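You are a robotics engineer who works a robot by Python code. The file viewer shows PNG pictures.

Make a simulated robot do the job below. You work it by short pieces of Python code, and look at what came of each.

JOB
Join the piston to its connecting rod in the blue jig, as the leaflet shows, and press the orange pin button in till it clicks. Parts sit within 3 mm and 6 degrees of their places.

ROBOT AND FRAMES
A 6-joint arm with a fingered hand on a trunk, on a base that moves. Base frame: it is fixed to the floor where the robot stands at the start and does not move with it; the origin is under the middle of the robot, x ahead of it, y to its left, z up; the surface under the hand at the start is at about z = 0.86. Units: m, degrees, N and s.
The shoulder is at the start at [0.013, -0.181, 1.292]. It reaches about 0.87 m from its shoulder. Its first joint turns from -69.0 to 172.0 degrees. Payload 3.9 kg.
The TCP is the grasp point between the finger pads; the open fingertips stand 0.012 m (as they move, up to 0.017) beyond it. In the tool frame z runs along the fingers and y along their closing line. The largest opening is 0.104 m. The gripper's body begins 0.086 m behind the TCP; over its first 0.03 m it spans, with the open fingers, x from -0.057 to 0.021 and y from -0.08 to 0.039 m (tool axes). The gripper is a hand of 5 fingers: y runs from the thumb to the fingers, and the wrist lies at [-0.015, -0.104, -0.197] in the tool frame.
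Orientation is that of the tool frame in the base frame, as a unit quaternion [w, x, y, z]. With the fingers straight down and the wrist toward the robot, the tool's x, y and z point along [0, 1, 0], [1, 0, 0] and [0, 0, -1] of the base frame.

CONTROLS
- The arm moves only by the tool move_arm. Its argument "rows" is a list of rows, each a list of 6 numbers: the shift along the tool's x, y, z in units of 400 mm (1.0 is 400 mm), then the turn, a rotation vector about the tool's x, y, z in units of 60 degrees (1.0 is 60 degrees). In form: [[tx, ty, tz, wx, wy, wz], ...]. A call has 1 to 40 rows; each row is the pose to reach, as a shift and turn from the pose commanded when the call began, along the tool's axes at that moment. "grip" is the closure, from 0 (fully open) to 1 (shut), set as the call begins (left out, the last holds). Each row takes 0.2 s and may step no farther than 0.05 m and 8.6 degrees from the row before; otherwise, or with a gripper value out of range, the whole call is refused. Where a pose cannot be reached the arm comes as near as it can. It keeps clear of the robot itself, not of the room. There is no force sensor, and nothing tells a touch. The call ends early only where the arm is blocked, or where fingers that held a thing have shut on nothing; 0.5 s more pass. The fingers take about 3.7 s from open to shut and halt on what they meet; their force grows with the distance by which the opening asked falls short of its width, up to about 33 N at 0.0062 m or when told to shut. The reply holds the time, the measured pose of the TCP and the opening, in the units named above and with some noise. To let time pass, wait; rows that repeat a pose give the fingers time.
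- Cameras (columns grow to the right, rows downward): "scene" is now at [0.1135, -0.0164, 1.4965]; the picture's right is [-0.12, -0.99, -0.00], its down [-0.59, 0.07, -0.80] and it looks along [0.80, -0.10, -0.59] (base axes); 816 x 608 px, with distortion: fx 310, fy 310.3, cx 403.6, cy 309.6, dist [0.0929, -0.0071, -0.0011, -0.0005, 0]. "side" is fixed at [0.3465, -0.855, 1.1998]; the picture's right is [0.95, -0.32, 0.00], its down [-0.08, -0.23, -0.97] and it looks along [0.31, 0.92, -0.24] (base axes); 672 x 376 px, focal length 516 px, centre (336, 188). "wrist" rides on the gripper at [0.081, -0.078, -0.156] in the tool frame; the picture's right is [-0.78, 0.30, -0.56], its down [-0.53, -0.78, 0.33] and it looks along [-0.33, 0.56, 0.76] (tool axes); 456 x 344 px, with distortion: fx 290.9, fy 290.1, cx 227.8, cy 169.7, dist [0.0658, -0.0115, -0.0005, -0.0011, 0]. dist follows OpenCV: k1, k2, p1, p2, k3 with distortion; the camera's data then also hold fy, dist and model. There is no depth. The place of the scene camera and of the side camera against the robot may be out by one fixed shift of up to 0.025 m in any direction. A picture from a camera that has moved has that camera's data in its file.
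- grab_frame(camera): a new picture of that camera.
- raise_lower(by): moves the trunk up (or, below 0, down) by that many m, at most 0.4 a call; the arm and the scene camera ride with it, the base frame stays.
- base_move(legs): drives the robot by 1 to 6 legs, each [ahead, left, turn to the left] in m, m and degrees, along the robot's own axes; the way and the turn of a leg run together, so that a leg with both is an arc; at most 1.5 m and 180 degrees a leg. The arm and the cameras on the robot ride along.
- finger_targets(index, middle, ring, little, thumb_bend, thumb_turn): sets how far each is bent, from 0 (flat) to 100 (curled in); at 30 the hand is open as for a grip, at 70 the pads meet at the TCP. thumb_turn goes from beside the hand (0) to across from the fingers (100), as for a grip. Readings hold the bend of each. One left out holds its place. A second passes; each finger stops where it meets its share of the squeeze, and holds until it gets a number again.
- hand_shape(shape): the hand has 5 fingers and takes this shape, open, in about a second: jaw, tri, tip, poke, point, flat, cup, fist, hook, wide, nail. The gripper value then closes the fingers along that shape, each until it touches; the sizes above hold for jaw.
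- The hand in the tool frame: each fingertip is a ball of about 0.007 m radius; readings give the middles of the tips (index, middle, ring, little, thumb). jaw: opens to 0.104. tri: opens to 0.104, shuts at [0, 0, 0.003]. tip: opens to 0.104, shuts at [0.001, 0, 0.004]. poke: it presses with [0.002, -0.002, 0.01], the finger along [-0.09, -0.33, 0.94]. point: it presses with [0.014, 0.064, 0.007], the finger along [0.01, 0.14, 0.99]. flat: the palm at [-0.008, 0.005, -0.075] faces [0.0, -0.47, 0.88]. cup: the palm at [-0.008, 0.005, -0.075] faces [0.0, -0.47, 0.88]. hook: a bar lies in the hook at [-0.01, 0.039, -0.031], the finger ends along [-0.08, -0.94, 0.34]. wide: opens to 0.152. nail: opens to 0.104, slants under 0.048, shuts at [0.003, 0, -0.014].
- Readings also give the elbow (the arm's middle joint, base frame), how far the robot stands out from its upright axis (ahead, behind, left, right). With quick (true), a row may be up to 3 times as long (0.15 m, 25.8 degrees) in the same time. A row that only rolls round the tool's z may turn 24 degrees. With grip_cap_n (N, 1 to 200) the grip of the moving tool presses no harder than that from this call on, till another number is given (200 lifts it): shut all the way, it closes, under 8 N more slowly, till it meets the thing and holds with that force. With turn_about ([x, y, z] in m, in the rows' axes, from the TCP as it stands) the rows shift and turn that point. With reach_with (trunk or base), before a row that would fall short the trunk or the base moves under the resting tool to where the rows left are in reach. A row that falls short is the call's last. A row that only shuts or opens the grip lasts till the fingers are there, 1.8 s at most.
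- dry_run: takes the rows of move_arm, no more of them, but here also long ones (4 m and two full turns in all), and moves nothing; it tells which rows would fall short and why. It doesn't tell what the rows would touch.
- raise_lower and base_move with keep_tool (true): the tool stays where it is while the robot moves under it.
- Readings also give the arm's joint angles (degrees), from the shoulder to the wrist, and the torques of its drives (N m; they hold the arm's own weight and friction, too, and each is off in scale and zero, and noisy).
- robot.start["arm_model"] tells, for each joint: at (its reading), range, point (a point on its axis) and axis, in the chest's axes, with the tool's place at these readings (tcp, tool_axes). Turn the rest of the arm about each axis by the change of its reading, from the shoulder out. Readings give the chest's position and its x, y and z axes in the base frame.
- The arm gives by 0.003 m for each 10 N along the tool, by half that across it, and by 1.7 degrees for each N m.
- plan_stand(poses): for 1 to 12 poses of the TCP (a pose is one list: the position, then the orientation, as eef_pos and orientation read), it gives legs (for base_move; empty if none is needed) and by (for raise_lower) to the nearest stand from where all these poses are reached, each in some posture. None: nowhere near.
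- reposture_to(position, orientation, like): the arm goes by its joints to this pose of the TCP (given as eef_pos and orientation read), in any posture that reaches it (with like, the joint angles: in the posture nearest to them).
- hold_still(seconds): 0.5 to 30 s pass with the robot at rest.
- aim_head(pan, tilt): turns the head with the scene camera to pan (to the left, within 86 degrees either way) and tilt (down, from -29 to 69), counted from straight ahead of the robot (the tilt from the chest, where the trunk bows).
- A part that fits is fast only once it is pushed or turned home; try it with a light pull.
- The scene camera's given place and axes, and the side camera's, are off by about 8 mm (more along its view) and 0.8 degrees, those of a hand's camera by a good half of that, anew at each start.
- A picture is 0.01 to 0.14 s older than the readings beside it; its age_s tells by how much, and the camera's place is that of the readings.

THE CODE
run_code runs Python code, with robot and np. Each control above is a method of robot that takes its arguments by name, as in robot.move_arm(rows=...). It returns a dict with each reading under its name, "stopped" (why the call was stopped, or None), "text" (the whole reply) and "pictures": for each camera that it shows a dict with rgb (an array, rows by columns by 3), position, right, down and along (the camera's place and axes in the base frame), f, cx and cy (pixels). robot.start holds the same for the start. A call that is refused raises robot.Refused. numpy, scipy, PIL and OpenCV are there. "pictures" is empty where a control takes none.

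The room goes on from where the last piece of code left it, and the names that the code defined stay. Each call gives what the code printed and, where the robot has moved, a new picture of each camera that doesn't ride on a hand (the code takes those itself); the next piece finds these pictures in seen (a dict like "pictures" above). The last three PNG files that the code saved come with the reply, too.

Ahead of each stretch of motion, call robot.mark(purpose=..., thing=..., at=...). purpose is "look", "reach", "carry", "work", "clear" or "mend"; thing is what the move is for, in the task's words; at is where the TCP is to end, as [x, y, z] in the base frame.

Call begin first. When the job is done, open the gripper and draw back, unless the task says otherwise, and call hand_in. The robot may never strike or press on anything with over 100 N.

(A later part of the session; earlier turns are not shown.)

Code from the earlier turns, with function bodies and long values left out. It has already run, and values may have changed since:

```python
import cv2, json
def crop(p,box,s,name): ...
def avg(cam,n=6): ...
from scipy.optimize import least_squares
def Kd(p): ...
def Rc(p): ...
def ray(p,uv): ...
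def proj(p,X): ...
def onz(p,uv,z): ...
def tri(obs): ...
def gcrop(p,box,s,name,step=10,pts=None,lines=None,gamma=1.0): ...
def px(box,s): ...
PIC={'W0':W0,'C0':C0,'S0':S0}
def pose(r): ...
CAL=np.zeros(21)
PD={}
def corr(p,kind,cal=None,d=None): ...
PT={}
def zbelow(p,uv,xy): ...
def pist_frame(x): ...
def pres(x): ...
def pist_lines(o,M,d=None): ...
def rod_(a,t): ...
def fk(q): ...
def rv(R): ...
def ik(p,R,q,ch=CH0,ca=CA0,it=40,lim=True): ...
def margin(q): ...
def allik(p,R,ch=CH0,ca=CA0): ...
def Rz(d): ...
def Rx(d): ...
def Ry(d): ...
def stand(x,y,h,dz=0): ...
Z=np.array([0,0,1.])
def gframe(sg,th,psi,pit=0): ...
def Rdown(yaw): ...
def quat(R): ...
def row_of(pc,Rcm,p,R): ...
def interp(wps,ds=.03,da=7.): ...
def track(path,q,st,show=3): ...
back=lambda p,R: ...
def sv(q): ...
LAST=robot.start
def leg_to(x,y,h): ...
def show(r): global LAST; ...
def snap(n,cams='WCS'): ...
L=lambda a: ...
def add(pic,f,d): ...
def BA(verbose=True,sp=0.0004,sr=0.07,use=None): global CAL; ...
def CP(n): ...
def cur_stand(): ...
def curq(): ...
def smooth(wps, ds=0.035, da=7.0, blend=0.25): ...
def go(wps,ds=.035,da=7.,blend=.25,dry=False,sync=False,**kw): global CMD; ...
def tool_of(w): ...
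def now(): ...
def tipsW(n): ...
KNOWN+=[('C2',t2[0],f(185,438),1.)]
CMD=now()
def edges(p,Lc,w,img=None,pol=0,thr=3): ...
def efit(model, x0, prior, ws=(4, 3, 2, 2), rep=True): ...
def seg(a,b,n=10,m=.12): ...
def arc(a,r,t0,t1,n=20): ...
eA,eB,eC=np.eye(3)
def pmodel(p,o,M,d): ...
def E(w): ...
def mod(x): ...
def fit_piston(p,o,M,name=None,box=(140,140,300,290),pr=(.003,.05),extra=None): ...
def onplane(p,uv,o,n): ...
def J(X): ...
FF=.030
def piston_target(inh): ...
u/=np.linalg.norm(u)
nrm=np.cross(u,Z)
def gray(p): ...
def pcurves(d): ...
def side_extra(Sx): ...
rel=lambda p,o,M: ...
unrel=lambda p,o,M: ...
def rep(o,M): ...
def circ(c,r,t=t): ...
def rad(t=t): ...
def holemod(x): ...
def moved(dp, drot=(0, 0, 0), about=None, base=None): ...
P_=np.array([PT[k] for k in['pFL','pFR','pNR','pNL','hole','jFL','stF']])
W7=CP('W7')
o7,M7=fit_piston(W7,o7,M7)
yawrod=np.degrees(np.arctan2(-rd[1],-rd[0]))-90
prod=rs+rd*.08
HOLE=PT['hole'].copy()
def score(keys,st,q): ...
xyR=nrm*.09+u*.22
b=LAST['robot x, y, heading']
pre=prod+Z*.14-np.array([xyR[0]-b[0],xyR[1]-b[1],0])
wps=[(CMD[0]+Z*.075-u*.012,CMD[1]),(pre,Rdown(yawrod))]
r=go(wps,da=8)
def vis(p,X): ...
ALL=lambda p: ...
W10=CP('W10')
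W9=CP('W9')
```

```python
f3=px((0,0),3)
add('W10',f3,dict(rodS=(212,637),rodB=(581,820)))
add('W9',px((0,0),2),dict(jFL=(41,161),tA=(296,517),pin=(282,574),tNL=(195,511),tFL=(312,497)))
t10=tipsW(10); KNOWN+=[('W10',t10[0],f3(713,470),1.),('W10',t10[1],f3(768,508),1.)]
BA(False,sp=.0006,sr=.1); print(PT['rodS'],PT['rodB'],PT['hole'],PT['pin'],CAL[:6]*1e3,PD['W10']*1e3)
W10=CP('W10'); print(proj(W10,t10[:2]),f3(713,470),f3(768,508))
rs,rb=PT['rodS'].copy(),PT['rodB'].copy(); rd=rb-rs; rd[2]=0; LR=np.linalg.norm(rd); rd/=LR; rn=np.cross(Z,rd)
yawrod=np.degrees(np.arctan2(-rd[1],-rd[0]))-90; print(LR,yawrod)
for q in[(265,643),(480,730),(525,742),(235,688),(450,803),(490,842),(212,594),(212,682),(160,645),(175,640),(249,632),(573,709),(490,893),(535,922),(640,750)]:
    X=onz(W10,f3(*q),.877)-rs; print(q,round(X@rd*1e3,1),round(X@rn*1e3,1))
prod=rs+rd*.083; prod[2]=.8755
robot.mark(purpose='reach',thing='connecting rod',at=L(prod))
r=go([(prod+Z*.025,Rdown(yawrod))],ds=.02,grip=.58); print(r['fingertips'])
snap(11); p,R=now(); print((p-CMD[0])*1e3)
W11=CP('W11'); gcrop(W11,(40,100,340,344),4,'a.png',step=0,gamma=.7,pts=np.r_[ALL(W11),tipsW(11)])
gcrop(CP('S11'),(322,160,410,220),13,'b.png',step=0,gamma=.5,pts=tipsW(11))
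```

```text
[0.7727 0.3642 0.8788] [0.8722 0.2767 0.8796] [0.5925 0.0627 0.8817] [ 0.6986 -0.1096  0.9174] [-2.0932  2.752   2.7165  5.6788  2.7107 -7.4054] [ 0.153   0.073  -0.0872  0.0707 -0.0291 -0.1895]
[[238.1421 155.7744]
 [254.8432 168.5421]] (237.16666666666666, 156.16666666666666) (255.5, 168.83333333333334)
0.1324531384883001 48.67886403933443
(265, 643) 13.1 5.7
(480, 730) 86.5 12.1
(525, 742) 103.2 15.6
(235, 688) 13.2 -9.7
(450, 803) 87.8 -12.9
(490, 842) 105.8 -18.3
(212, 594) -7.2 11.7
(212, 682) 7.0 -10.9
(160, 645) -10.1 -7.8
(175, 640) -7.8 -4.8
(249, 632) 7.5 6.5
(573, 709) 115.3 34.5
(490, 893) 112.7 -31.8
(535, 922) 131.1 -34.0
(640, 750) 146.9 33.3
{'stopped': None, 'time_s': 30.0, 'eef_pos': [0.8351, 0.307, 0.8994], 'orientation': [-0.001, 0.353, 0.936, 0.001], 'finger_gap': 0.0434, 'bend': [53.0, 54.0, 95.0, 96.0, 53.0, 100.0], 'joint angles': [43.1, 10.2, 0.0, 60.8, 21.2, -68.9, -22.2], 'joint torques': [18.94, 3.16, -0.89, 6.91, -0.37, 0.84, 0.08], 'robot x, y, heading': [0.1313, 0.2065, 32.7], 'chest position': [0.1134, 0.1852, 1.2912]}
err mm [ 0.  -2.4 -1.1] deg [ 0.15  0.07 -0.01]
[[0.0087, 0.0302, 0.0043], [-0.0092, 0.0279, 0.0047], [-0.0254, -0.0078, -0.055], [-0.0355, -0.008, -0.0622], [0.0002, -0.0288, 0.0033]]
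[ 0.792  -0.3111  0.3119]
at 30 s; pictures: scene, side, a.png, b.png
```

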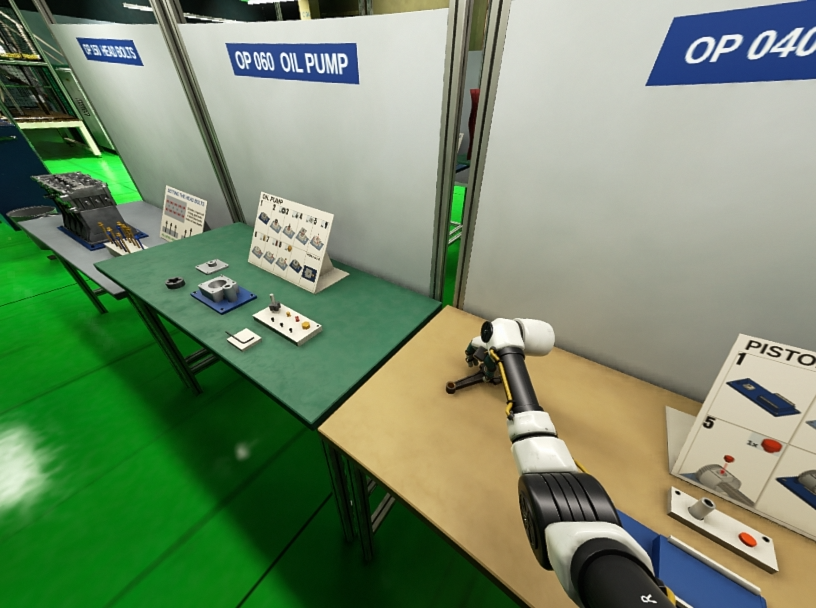

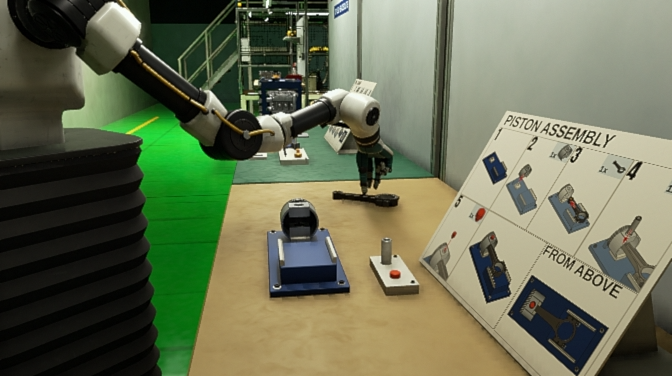

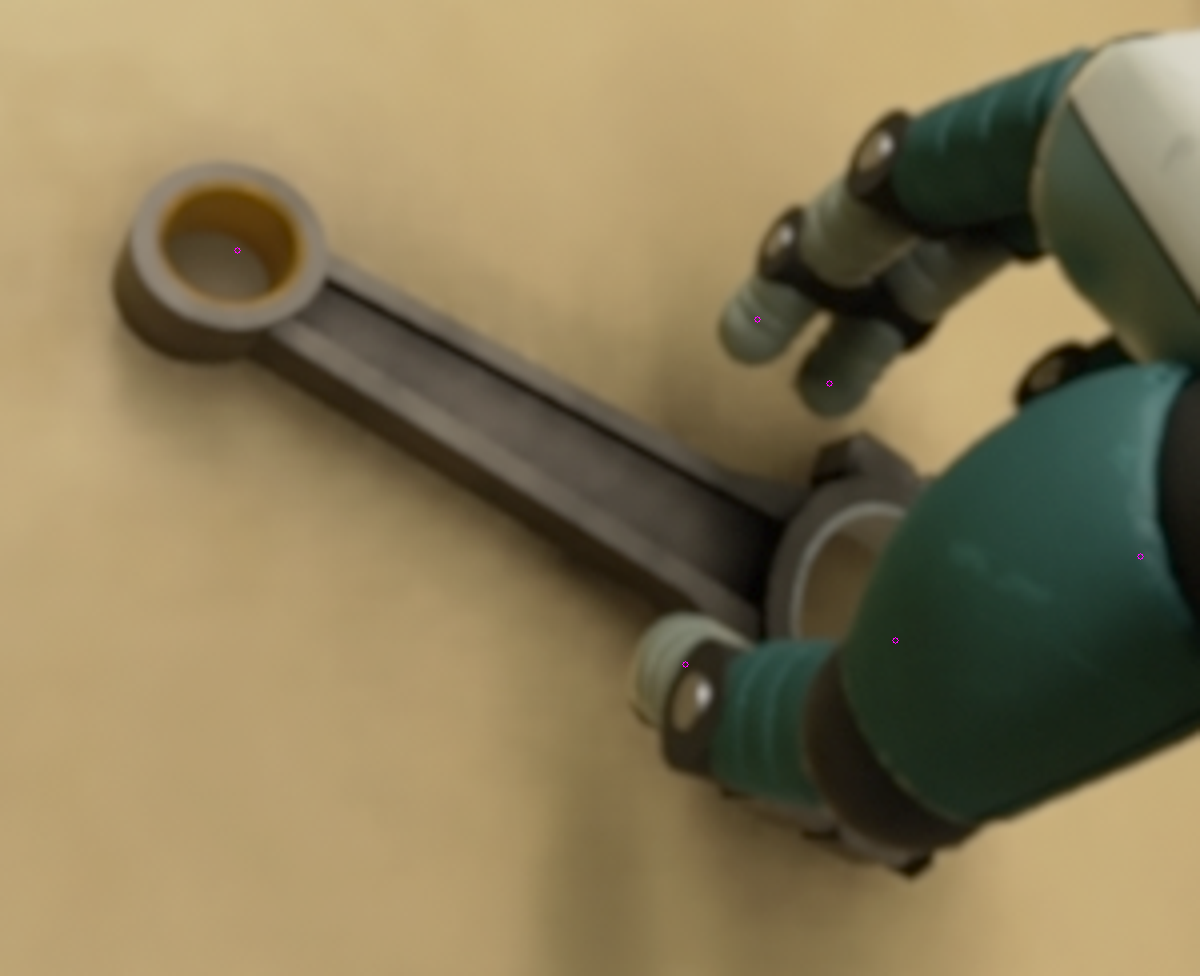

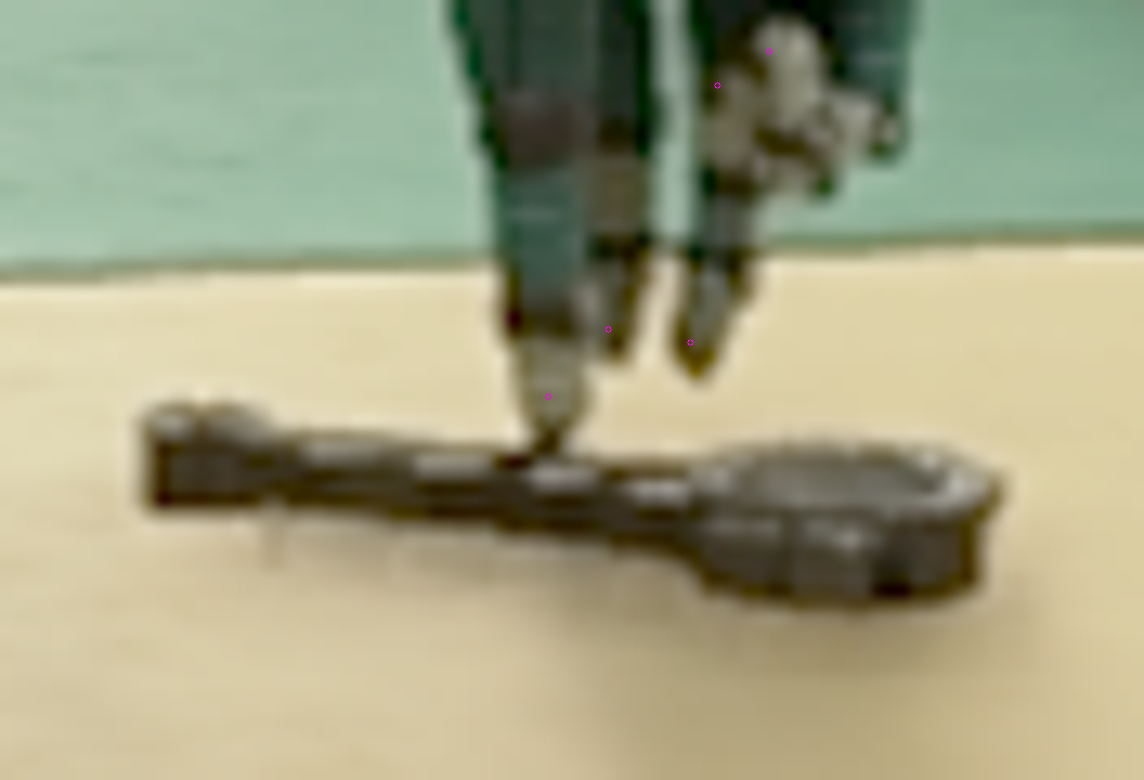

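```python
f=px((40,100),4)
add('W11',f,dict(rodS=(231,245)))
BA(False,sp=.0006,sr=.1); W11=CP('W11'); print(PT['rodS'],PT['rodB'],PD['W11']*1e3)
rs,rb=PT['rodS'].copy(),PT['rodB'].copy(); rd=rb-rs; rd[2]=0; LR=np.linalg.norm(rd); rd/=LR; rn=np.cross(Z,rd)
a0=np.arctan2(-rn[1],-rn[0]); ta=a0+np.linspace(-1.1,.7,20); tb=a0+np.pi+np.linspace(-.9,.9,20)
def smod(x): return [(W11,circ(np.r_[x[:2],rs[2]],x[2]),rad(),None),(W11,circ(np.r_[x[:2],rs[2]],x[3],ta),-rad(ta),None),(W11,circ(np.r_[x[:2],rs[2]-x[4]],x[3],ta),rad(ta),None),(W11,circ(np.r_[x[:2],rs[2]-x[4]],x[2],tb),-rad(tb),None)]
xs=efit(smod,np.r_[rs[:2],.0095,.0135,.018],[.002]*4+[.005],ws=(2,2,2)); print(xs)
TR=xs[4]
prod=np.r_[xs[:2],0]+rd*.081; prod[2]=max(rs[2]-TR/2+.0045,.874); print(prod)
p,R=tool_of(PIC['W11']); p=p+PD['W11'][:3]; print((p-CMD[0])*1e3); CMD=((p+CMD[0])/2,CMD[1])
r=go([(prod,Rdown(yawrod))],ds=.012)
snap(12,'W')
r=robot.move_arm(rows=[[0]*6],grip=1.0,grip_cap_n=200); show(r); print(r['fingertips'])
snap(13); p,R=now(); print((p-CMD[0])*1e3)
gcrop(CP('W12'),(40,100,340,344),3,'a.png',step=0,gamma=.7,pts=np.r_[ALL(W11),tipsW(12)])
gcrop(CP('W13'),(40,100,340,344),4,'b.png',step=0,gamma=.7,pts=np.r_[ALL(W11),tipsW(13)])
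gcrop(CP('S13'),(322,160,410,220),13,'c.png',step=0,gamma=.5,pts=tipsW(13))
```

```text
[0.7725 0.3645 0.879 ] [0.872  0.2769 0.8796] [ 0.2935 -0.3759 -0.0492 -0.5598 -0.4012 -0.2984]
edge res [(40, 0.01), (20, -0.03), (20, -0.01), (20, -0.09)]
sd [0.0001 0.0001 0.0001 0.0001 0.0002]
[0.7727 0.3645 0.0092 0.013  0.0185]
[0.8335 0.311  0.8742]
[ 1.0856 -0.687   0.2627]
{'stopped': None, 'time_s': 31.2, 'eef_pos': [0.8345, 0.3108, 0.8756], 'orientation': [-0.001, 0.353, 0.936, 0.001], 'finger_gap': 0.0434, 'bend': [53.0, 54.0, 95.0, 96.0, 53.0, 100.0], 'joint angles': [42.7, 9.5, 0.0, 56.9, 21.2, -64.7, -23.4], 'joint torques': [19.51, 2.29, -0.9, 6.75, -0.49, 0.71, 0.06], 'robot x, y, heading': [0.1313, 0.2065, 32.7], 'chest position': [0.1133, 0.1852, 1.2912]}
err mm [ 1.  -0.2  1.4] deg [ 0.15  0.07 -0.01]
{'stopped': None, 'time_s': 33.3, 'eef_pos': [0.8341, 0.311, 0.8754], 'orientation': [-0.002, 0.353, 0.936, 0.001], 'finger_gap': 0.0156, 'bend': [64.0, 64.0, 100.0, 100.0, 62.0, 100.0], 'joint angles': [42.6, 9.5, 0.0, 56.9, 21.2, -64.8, -23.5], 'joint torques': [19.74, 3.94, -0.74, 7.23, -0.57, 0.85, 0.03], 'robot x, y, heading': [0.1313, 0.2065, 32.7], 'chest position': [0.1132, 0.1853, 1.2912]}
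[[0.006, 0.0153, 0.0043], [-0.0056, 0.016, 0.0035], [-0.0241, -0.0074, -0.0622], [-0.0359, -0.0069, -0.0677], [0.0003, -0.0162, 0.0018]]
[ 1.581  -0.4846 -1.061 ]
at 33 s; pictures: scene, side, a.png, b.png, c.png
```

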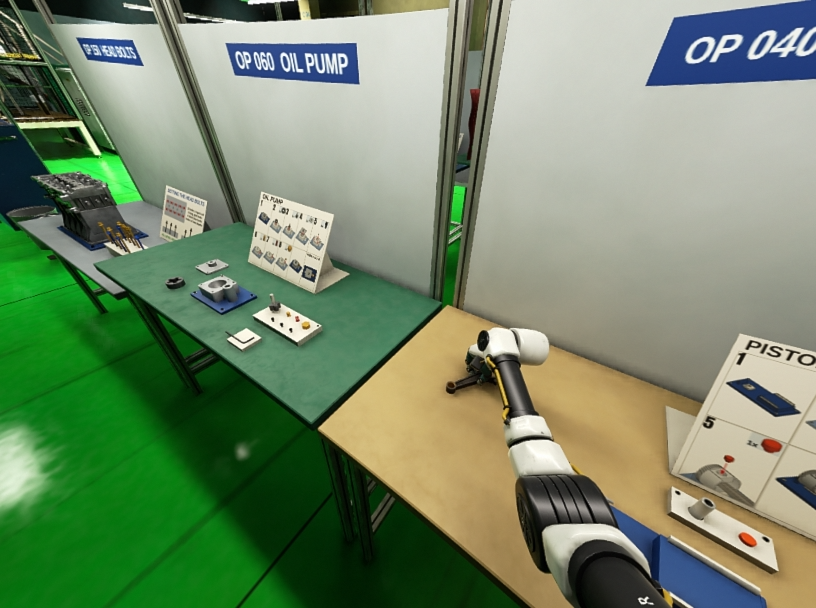

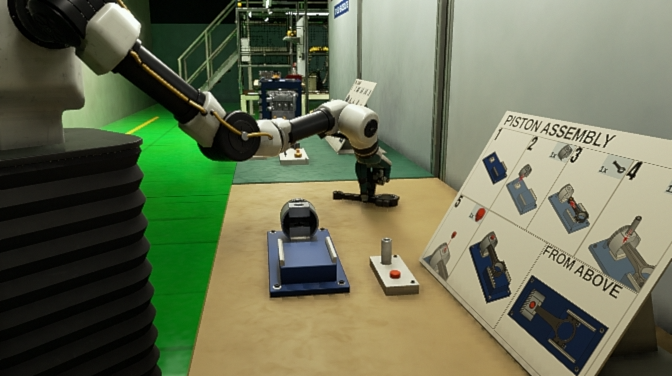

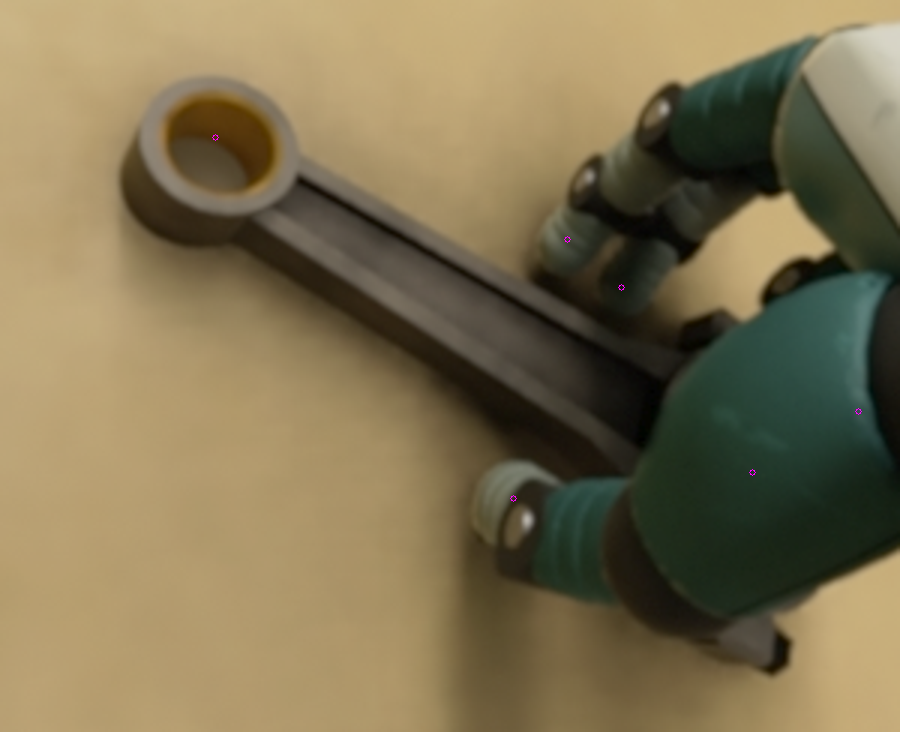

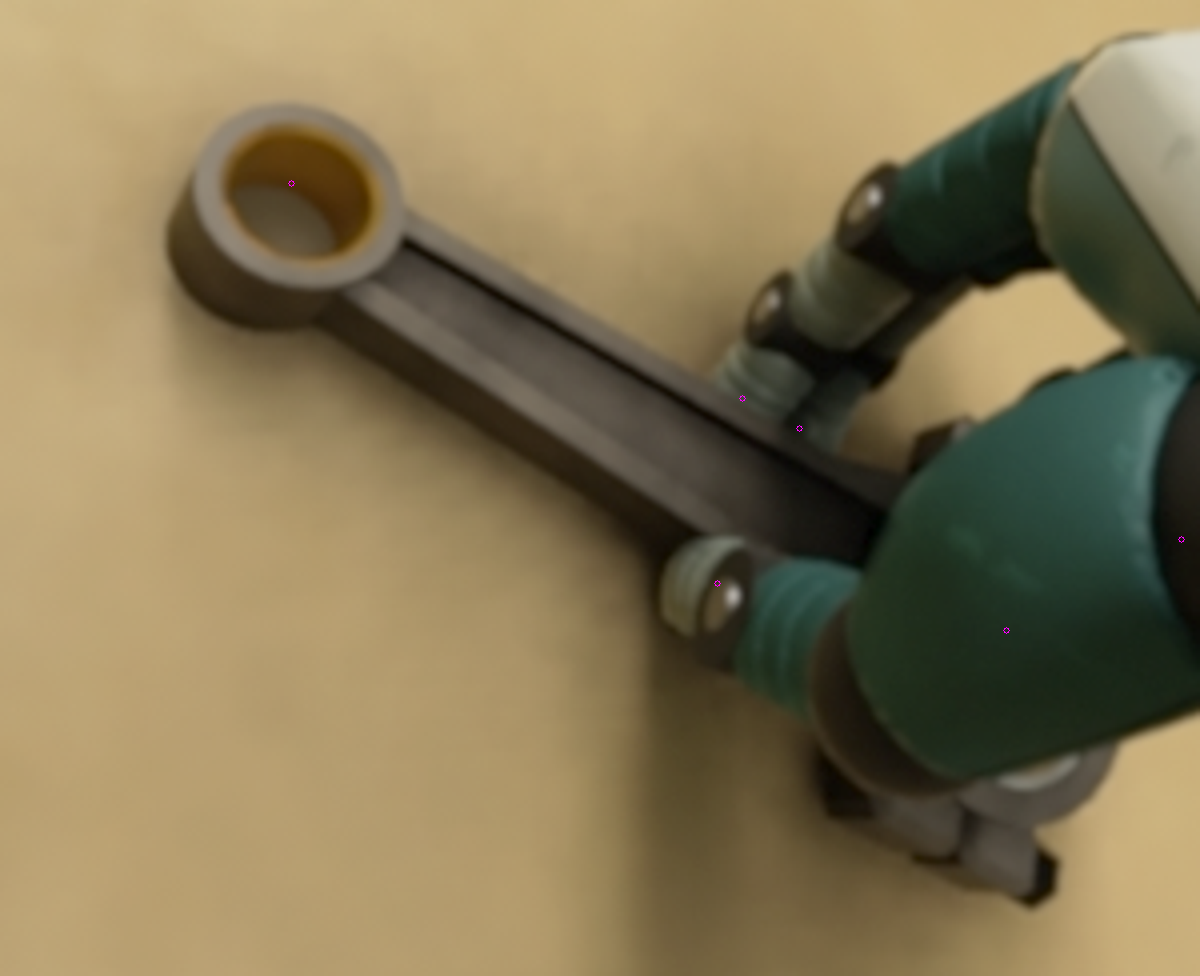

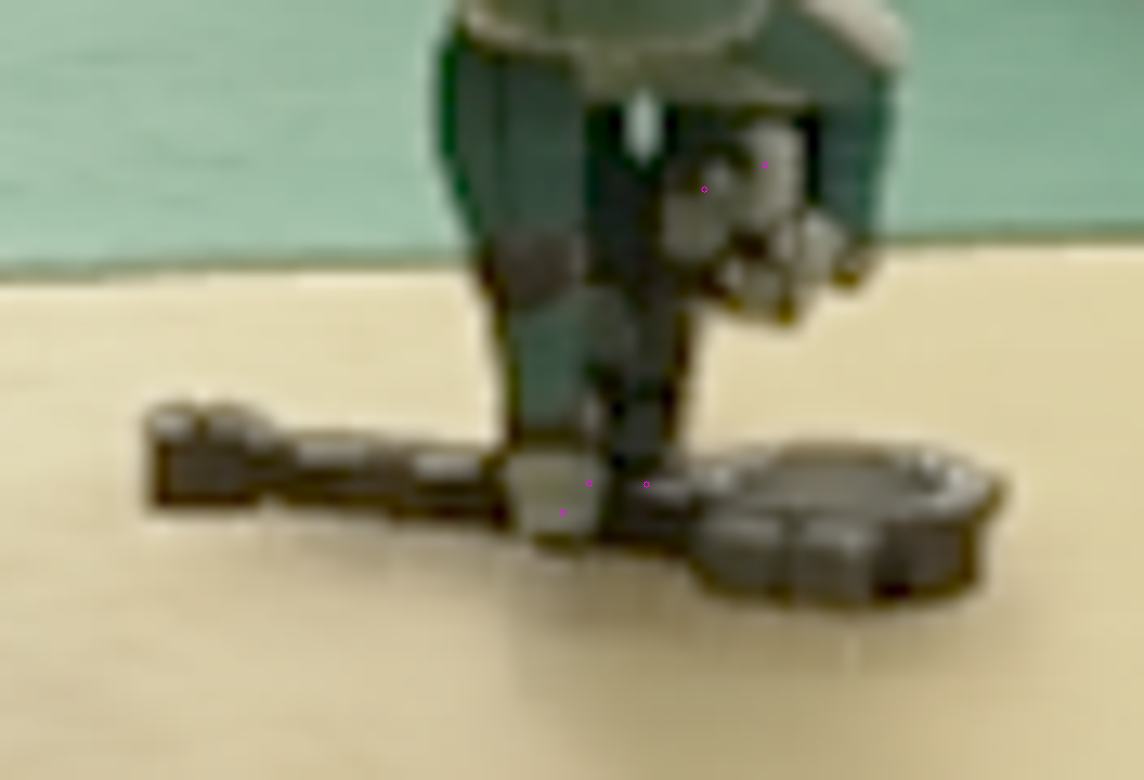

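```python
# rod frame: origin small-end top centre, X to the big end, Z up
TA_=-np.pi/2+np.linspace(-1.1,.7,20); TB_=np.pi/2+np.linspace(-.9,.7,20)
def rcurves(d):
    ri,ro,T,w0,w1,zt,zb,v0,v1=d; o=np.zeros(3)
    return [(circ(o,ri),rad()),(circ(o,ro,TA_),-rad(TA_)),(circ(o-Z*T,ro,TA_),rad(TA_)),(circ(o-Z*T,ri,TB_),-rad(TB_)),
      (seg([.016,w0,zt],[.068,w1,zt],16,.02),eB),(seg([.016,-w0,zt],[.068,-w1,zt],16,.02),eB),(seg([.016,-w0,zb],[.068,-w1,zb],16,.02),-eB)]
def rmodel(p,o,M,d,sel=None,free=()): return [(p,o+P@M.T,None if i in free else B@M.T,None) for i,(P,B) in enumerate(rcurves(d)) if sel is None or i in sel]
W12=CP('W12');W13=CP('W13'); MR=np.array([rd,rn,Z]).T
def mod(x):
    d=np.r_[x[:7],0,0]; out=[]
    for k,p in enumerate([W11,W12,W13]):
        y=x[7+4*k:11+4*k]; out+=rmodel(p,rs+y[:3],E([0,0,y[3]])@MR,d)
    return out
x=efit(mod,np.r_[.0092,.013,.0185,.0078,.0112,-.0025,-.016,np.zeros(12)],np.r_[[.002]*7,[.002,.002,.0005,.03]*3],ws=(4,3,2,2)); print(x)
RDIM=np.r_[x[:7],0,0]; or13=rs+x[15:18]; Mr13=E([0,0,x[18]])@MR
RREL=rel(W13,or13,Mr13)
f=px((40,100),4); LUG=[Mr13.T@(onz(W13,f(*q),rs[2]+dz)-or13) for q,dz in[((1033,905),-.0075),((961,845),-.003)]]; print(LUG)
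gcrop(W13,(40,100,340,344),4,'a.png',step=0,gamma=.7,lines=[m[1] for m in rmodel(W13,or13,Mr13,RDIM)])
ptar=HOLE-u*.081+Z*.0345
robot.mark(purpose='carry',thing='connecting rod',at=L(ptar))
r=go([(CMD[0]+Z*.02,CMD[1])],ds=.008); print(r['fingertips'])
snap(14); W14=CP('W14')
gcrop(W14,(40,100,340,344),4,'b.png',step=0,gamma=.7,lines=[m[1] for m in rmodel(W14,*unrel(W14,*RREL),RDIM)])
gcrop(CP('S14'),(322,160,410,220),13,'c.png',step=0,gamma=.5)
```

```text
edge res [(40, -0.02), (20, -0.06), (20, -0.09), (20, -0.12), (16, 0.02), (16, -0.05), (16, 0.1), (40, 0.15), (20, 0.05), (20, -0.13), (20, -0.13), (14, 0.05), (16, 0.04), (14, -0.06), (40, 0.15), (20, 0.17), (20, -0.19), (20, -0.14), (16, -0.06), (16, -0.0), (15, -0.03)]
sd [0.     0.0001 0.0001 0.0001 0.0001 0.0002 0.0003 0.0002 0.0003 0.0008 0.0023 0.0002 0.0002 0.0005 0.0026 0.0002 0.0002 0.0005 0.0025]
[ 0.0092  0.0129  0.0184  0.0085  0.0111 -0.0025 -0.0156 -0.0001 -0.0003  0.0009  0.0092  0.001  -0.0014 -0.0003  0.0075  0.0011 -0.0016 -0.0002  0.003 ]
[array([ 0.1533, -0.035 , -0.0073]), array([ 0.1325, -0.0335, -0.0028])]
{'stopped': None, 'time_s': 34.6, 'eef_pos': [0.8335, 0.3106, 0.8942], 'orientation': [-0.002, 0.354, 0.935, 0.001], 'finger_gap': 0.0136, 'bend': [64.0, 64.0, 100.0, 100.0, 62.0, 100.0], 'joint angles': [42.5, 9.7, 0.0, 60.9, 20.9, -68.3, -22.0], 'joint torques': [21.64, 4.16, -0.81, 8.62, -0.41, 1.17, 0.08], 'robot x, y, heading': [0.1313, 0.2065, 32.7], 'chest position': [0.1143, 0.1849, 1.292]}
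err mm [-0.  -0.4 -0. ] deg [ 0.19  0.17 -0.15]
[[0.0084, 0.0152, 0.0044], [-0.0067, 0.0142, 0.0043], [-0.0251, -0.0038, -0.066], [-0.037, -0.0053, -0.0698], [-0.0008, -0.0168, 0.0026]]
at 35 s; pictures: scene, side, a.png, b.png, c.png
```

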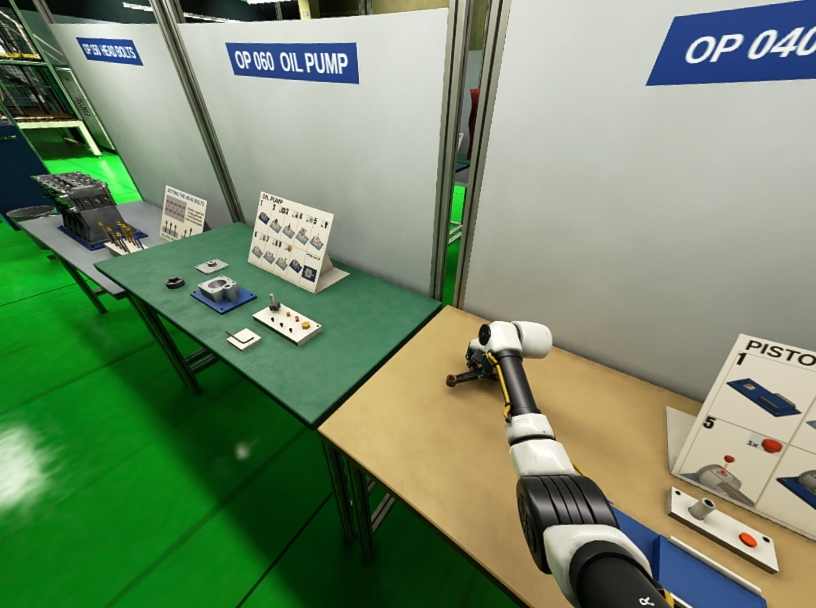

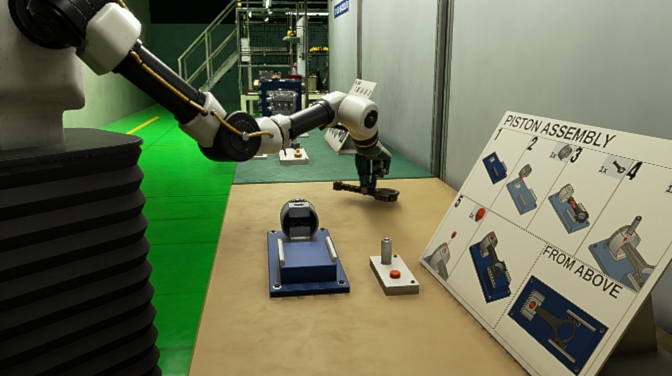

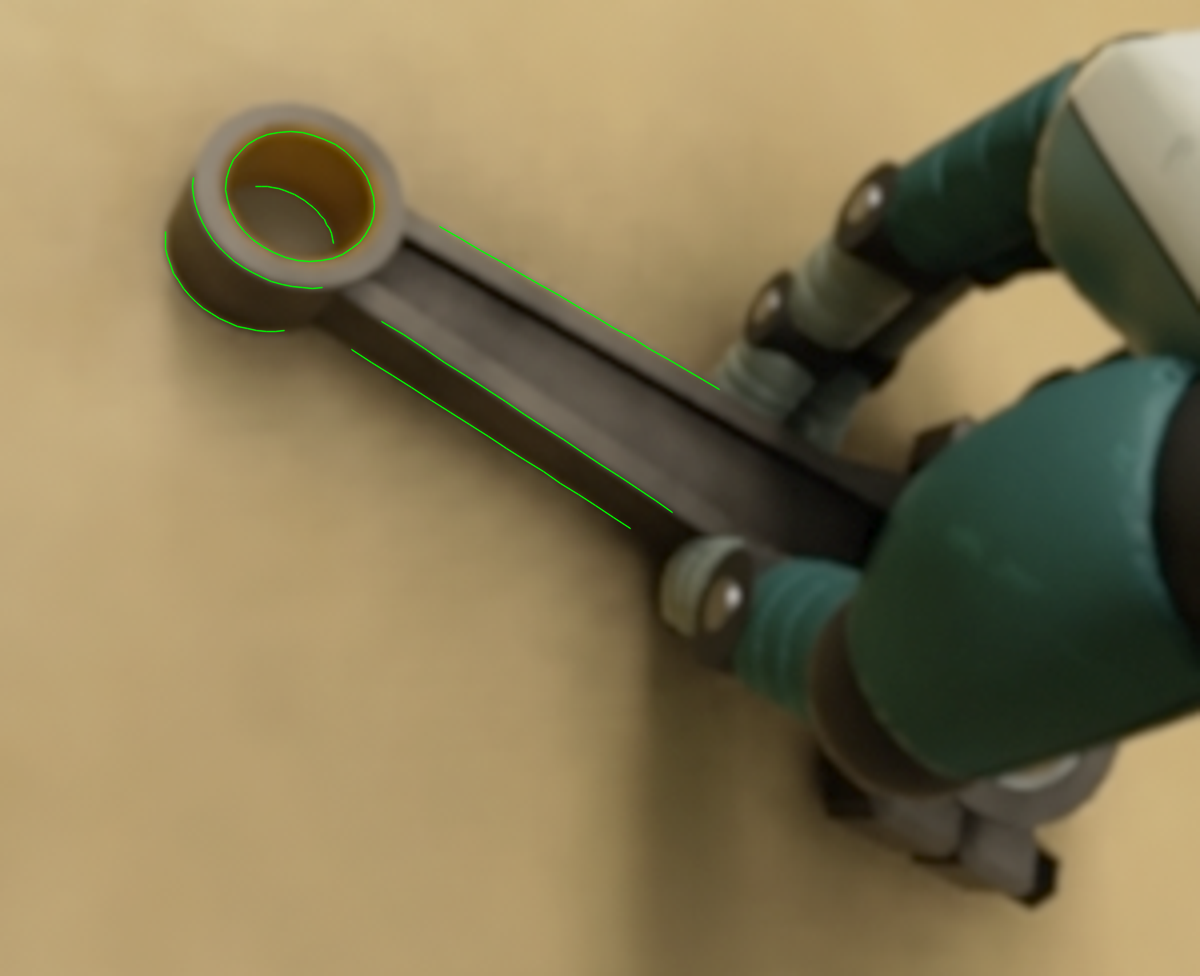

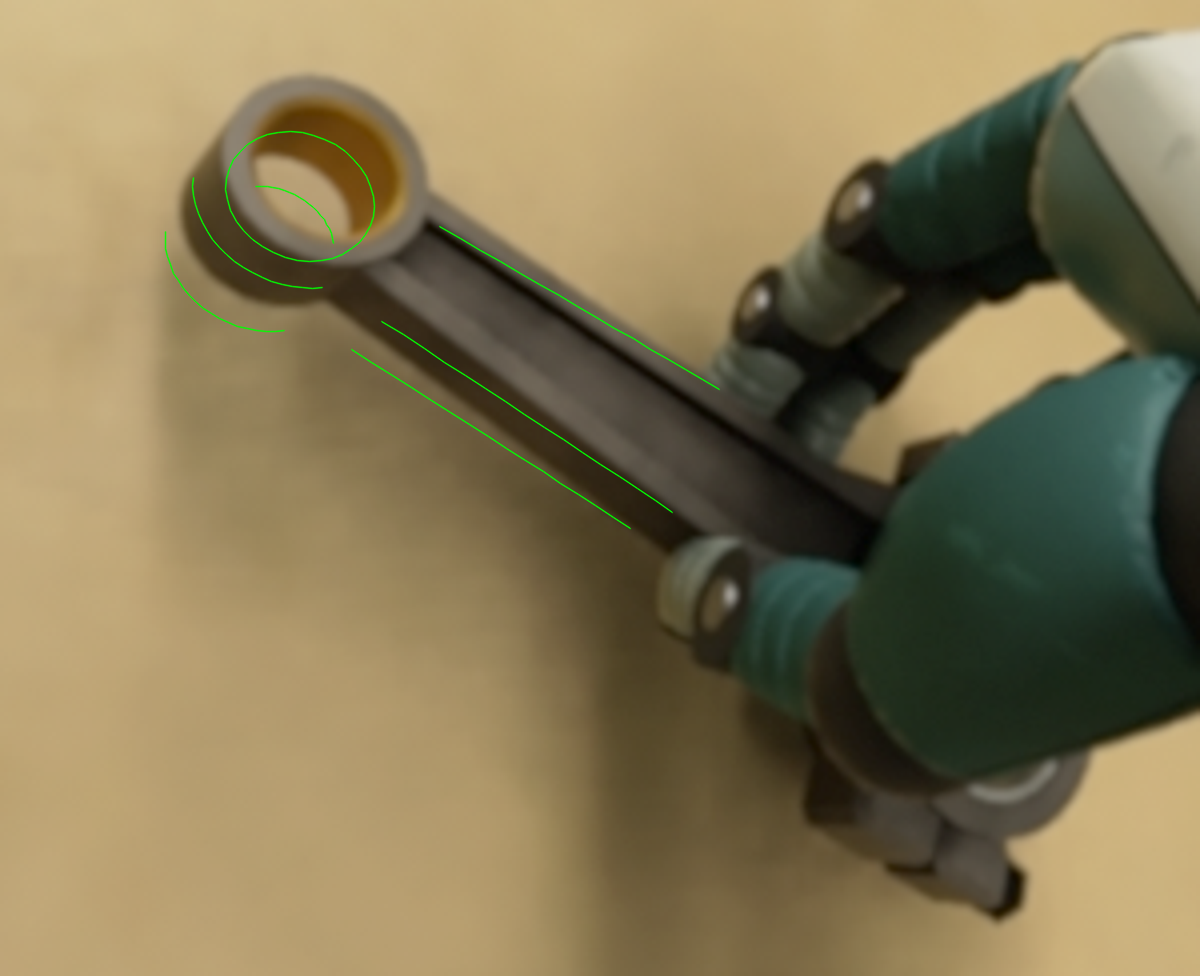

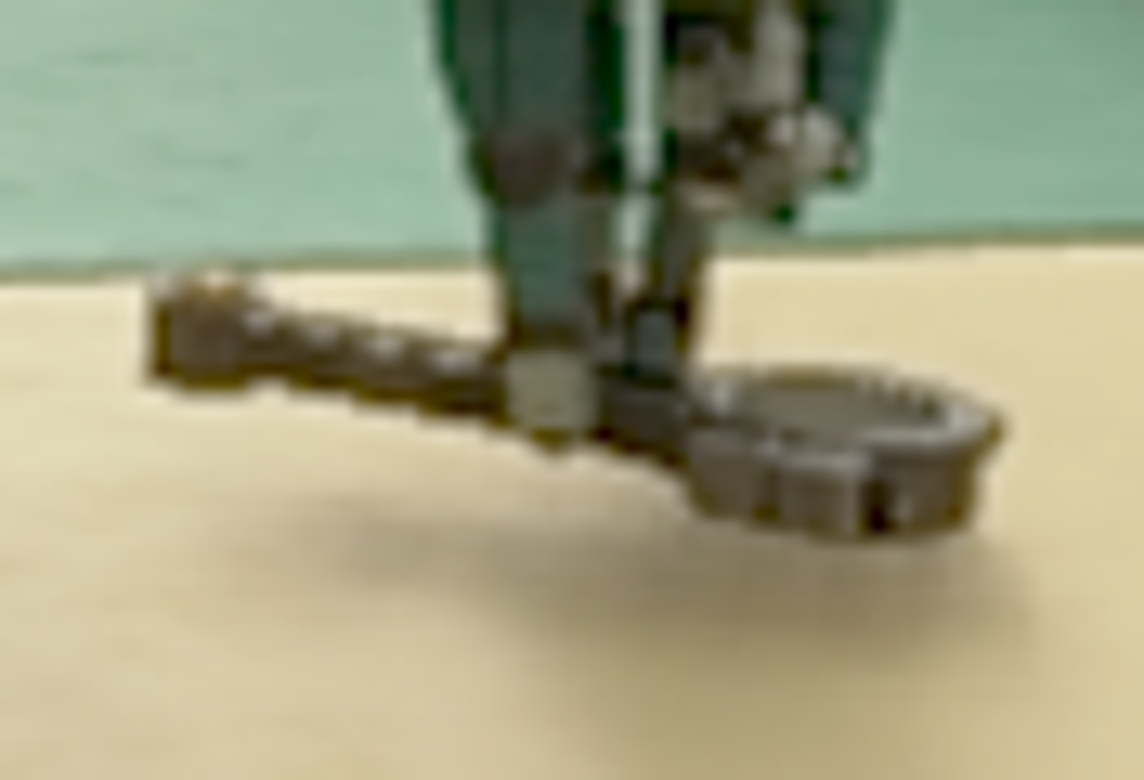

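```python
snap(15,'W'); W15=CP('W15')
a=gray(W14)[110:185,80:155].astype(np.float32);b=gray(W15)[110:185,80:155].astype(np.float32)
wm=np.eye(2,3,dtype=np.float32); print(cv2.findTransformECC(a,b,wm,cv2.MOTION_TRANSLATION))
def fit_rod(p,o,M,name=None,sel=None,free=(),lug=None,extra=None,ws=(5,3,2,2),box=(40,100,340,344)):
    c=np.array([.081,0,-.009])
    def om(x): Mx=E(x[3:])@M; return o+M@c+x[:3]-Mx@c,Mx
    x=np.zeros(6); prior=np.array([.002]*3+[.1]*3)
    model=lambda x:rmodel(p,*om(x),RDIM,sel,free)+(extra(*om(x)) if extra else [])
    for w in ws:
        Ed=[]
        for pp_,Lc,B,img in model(x):
            pol=0
            if B is not None:
                q=proj(pp_,Lc); t=np.gradient(q,axis=0); n=np.c_[-t[:,1],t[:,0]]; pol=np.sign(((proj(pp_,Lc+B*.001)-q)*n).sum())
            Ed.append(edges(pp_,Lc,w,img,pol,thr=2))
        def res(x):
            r=[(((proj(m[0],m[1])-e)*n).sum(1)*ok)/.5 for m,(e,n,ok) in zip(model(x),Ed)]+[x/prior]
            if lug is not None:
                oo,MM=om(x); r+=[(proj(p,oo+MM@Lg)[0]-q)/.3 for Lg,q in zip(LUG,lug) if q is not None]
            return np.concatenate(r)
        s=least_squares(res,x,loss='cauchy',f_scale=1.5 if w<3.5 else 6,x_scale=.002); x=s.x
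    print('edge res',[(int(ok.sum()),float(np.round(np.median(((proj(m[0],m[1])-e)*n).sum(1)[ok]),2)) if ok.any() else None) for m,(e,n,ok) in zip(model(x),Ed)], (res(x)[-4:]*.3).round(1) if lug else '')
    print('sd',np.sqrt(np.diag(np.linalg.inv(s.jac.T@s.jac))),'shift',(x[:3]*1e3).round(2),'rot(rod axes)',np.degrees(M.T@x[3:]).round(2))
    oo,MM=om(x)
    if name: gcrop(p,box,4,name,step=0,gamma=.6,lines=[m[1] for m in rmodel(p,oo,MM,RDIM)],pts=np.r_[oo+np.array(LUG)@MM.T,ALL(p)])
    return oo,MM
o,M=unrel(W14,*RREL); c=np.array([.081,0,-.009]); Mx=M@Ry(4.5)@Rz(-1); o=o+M@c-Mx@c
or14,Mr14=fit_rod(W14,o,Mx,'a.png',lug=[f(999,920),f(941,857)]); print(Mr14)
RREL14=rel(W14,or14,Mr14)
```

```text
(0.9999894270972407, array([[ 1.    ,  0.    , -0.0072],
       [ 0.    ,  1.    , -0.0008]], dtype=float32))
edge res [(33, 0.13), (20, 0.27), (20, -0.34), (20, -0.29), (16, -0.18), (16, 0.15), (16, 0.1)] [ 0.3 -0.1 -1.1 -0. ]
sd [0.0001 0.0001 0.0002 0.0032 0.0038 0.0017] shift [-0.36 -0.28 -0.61] rot(rod axes) [-0.61 -0.47 -1.09]
[[ 0.7263  0.6847  0.0598]
 [-0.6838  0.7287 -0.0378]
 [-0.0694 -0.0134  0.9975]]
at 35 s; pictures: a.png
```

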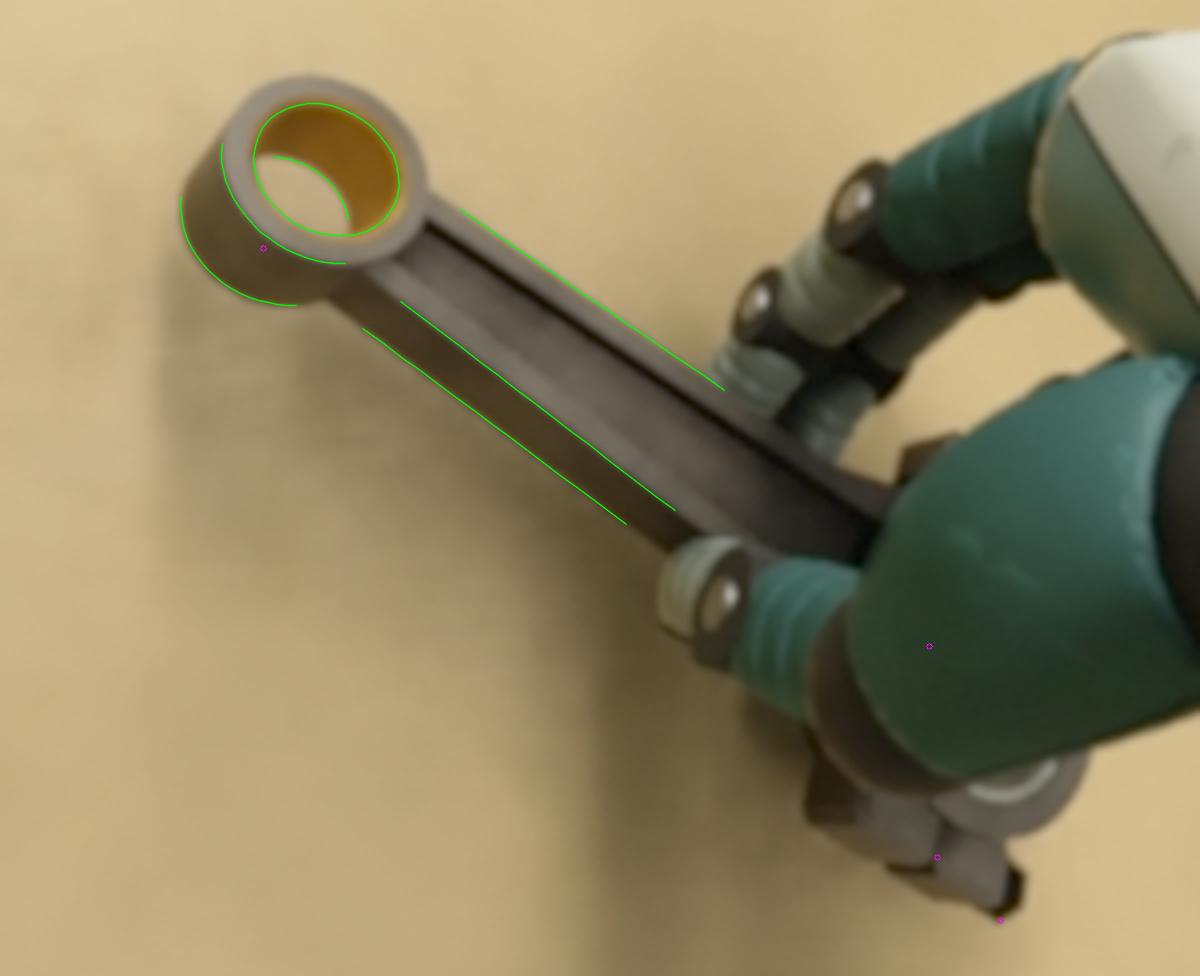

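```python
r=go([(np.r_[CMD[0][:2],.985],CMD[1])],ds=.022)
xyB=nrm*.01+u*.04
show(robot.base_move(legs=[leg_to(xyB[0],xyB[1],25)]))
snap(16); CMD=now(); W16=CP('W16')
or16,Mr16=fit_rod(W16,*unrel(W16,*RREL14),'a.png'); print(Mr16, CMD[0])
HOLE=PT['hole'].copy(); MRT=np.array([-u,np.cross(Z,-u),Z]).T
def rod_to(o,M,du,dz,base=None):
    p,R=CMD if base is None else base
    Q=MRT@M.T; ot=HOLE+u*du+Z*(FF+.0092+dz); return ot+Q@(p-o),Q@R
t1=rod_to(or16,Mr16,-.048,.022); tm=rod_to(or16,Mr16,-.056,.062)
wps=[(tm[0]+nrm*.015,tm[1]),t1]
go(wps,dry=True,ds=.03,da=6)
pth=smooth([CMD]+wps,.03,6); inh=CMD[1].T@(or16-CMD[0])
for p,R in pth: print(J(p).round(0),J(p+R@inh).round(0))
```

```text
{'stopped': None, 'time_s': 36.2, 'eef_pos': [0.8342, 0.312, 0.9844], 'orientation': [-0.002, 0.354, 0.935, 0.001], 'finger_gap': 0.0135, 'bend': [64.0, 64.0, 100.0, 100.0, 62.0, 100.0], 'joint angles': [46.4, 10.5, 0.0, 70.8, 20.2, -81.5, -17.9], 'joint torques': [22.34, 3.58, -1.1, 8.46, -0.4, 1.04, 0.09], 'robot x, y, heading': [0.1313, 0.2065, 32.7], 'chest position': [0.1143, 0.1849, 1.292]}
err mm [ 0.7  1.  -0.6] deg [ 0.19  0.17 -0.15]
{'stopped': None, 'time_s': 38.7, 'eef_pos': [0.729, 0.0493, 0.9838], 'orientation': [-0.001, 0.415, 0.91, -0.002], 'finger_gap': 0.0135, 'bend': [64.0, 64.0, 100.0, 100.0, 62.0, 100.0], 'joint angles': [46.5, 10.3, 0.0, 70.6, 19.8, -81.6, -18.0], 'joint torques': [21.76, 2.93, -0.82, 7.94, -0.63, 1.2, 0.03], 'robot x, y, heading': [0.0208, 0.0323, 24.8], 'chest position': [-0.0019, 0.0216, 1.2916]}
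edge res [(33, 0.01), (20, 0.28), (20, -0.32), (20, -0.32), (15, -0.18), (16, 0.01), (16, 0.16)] 
sd [0.0003 0.0003 0.0007 0.0058 0.0048 0.0035] shift [ 0.42  0.53 -0.97] rot(rod axes) [ 0.41  0.02 -0.46]
[[ 0.6243  0.7796  0.0498]
 [-0.7784  0.6262 -0.0453]
 [-0.0665 -0.0104  0.9977]] [0.7298 0.0491 0.9841]
0 [0.721 0.042 0.984] [ 44.  11.  74.  18. -82. -15.] dq 3.0  elb [ 0.36 -0.08  1.08] wr [ 0.65 -0.03  1.18]
3 [ 0.669 -0.002  0.982] [ 32.  11.  94.   7. -88.   3.] dq 6.0  elb [ 0.31 -0.1   1.03] wr [ 0.58 -0.05  1.18]
6 [ 0.617 -0.045  0.98 ] [ 22.  10. 107.  -5. -95.  18.] dq 5.0  elb [ 0.27 -0.12  1.  ] wr [ 0.51 -0.06  1.18]
9 [ 0.574 -0.067  0.952] [ 14.   7. 112. -16. -95.  27.] dq 3.0  elb [ 0.22 -0.12  0.98] wr [ 0.47 -0.05  1.15]
10 [ 0.569 -0.064  0.939] [ 12.   6. 111. -17. -93.  27.] dq 2.0  elb [ 0.21 -0.11  0.98] wr [ 0.46 -0.05  1.14]
11 every row is in reach
fingertips at the last pose, as now bent (base frame): [[0.584, -0.058, 0.935], [0.582, -0.073, 0.936], [0.561, -0.083, 1.007], [0.557, -0.095, 1.012], [0.552, -0.06, 0.936]]
[130.   3. 102.] [ 72.  58. 111.]
[116. -14. 101.] [ 63.  46. 110.]
[102. -31. 101.] [ 55.  34. 109.]
[ 87. -49. 100.] [ 48.  21. 107.]
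[ 73. -66. 100.] [ 41.   7. 106.]
[ 59. -84.  99.] [ 34.  -7. 105.]
[  45. -101.   98.] [ 27. -23. 104.]
[  30. -119.   98.] [ 21. -39. 102.]
[  17. -132.   92.] [ 14. -51.  96.]
[   6. -131.   71.] [  5. -51.  75.]
[   1. -129.   57.] [ -0. -48.  61.]
at 39 s; pictures: scene, side, a.png
```

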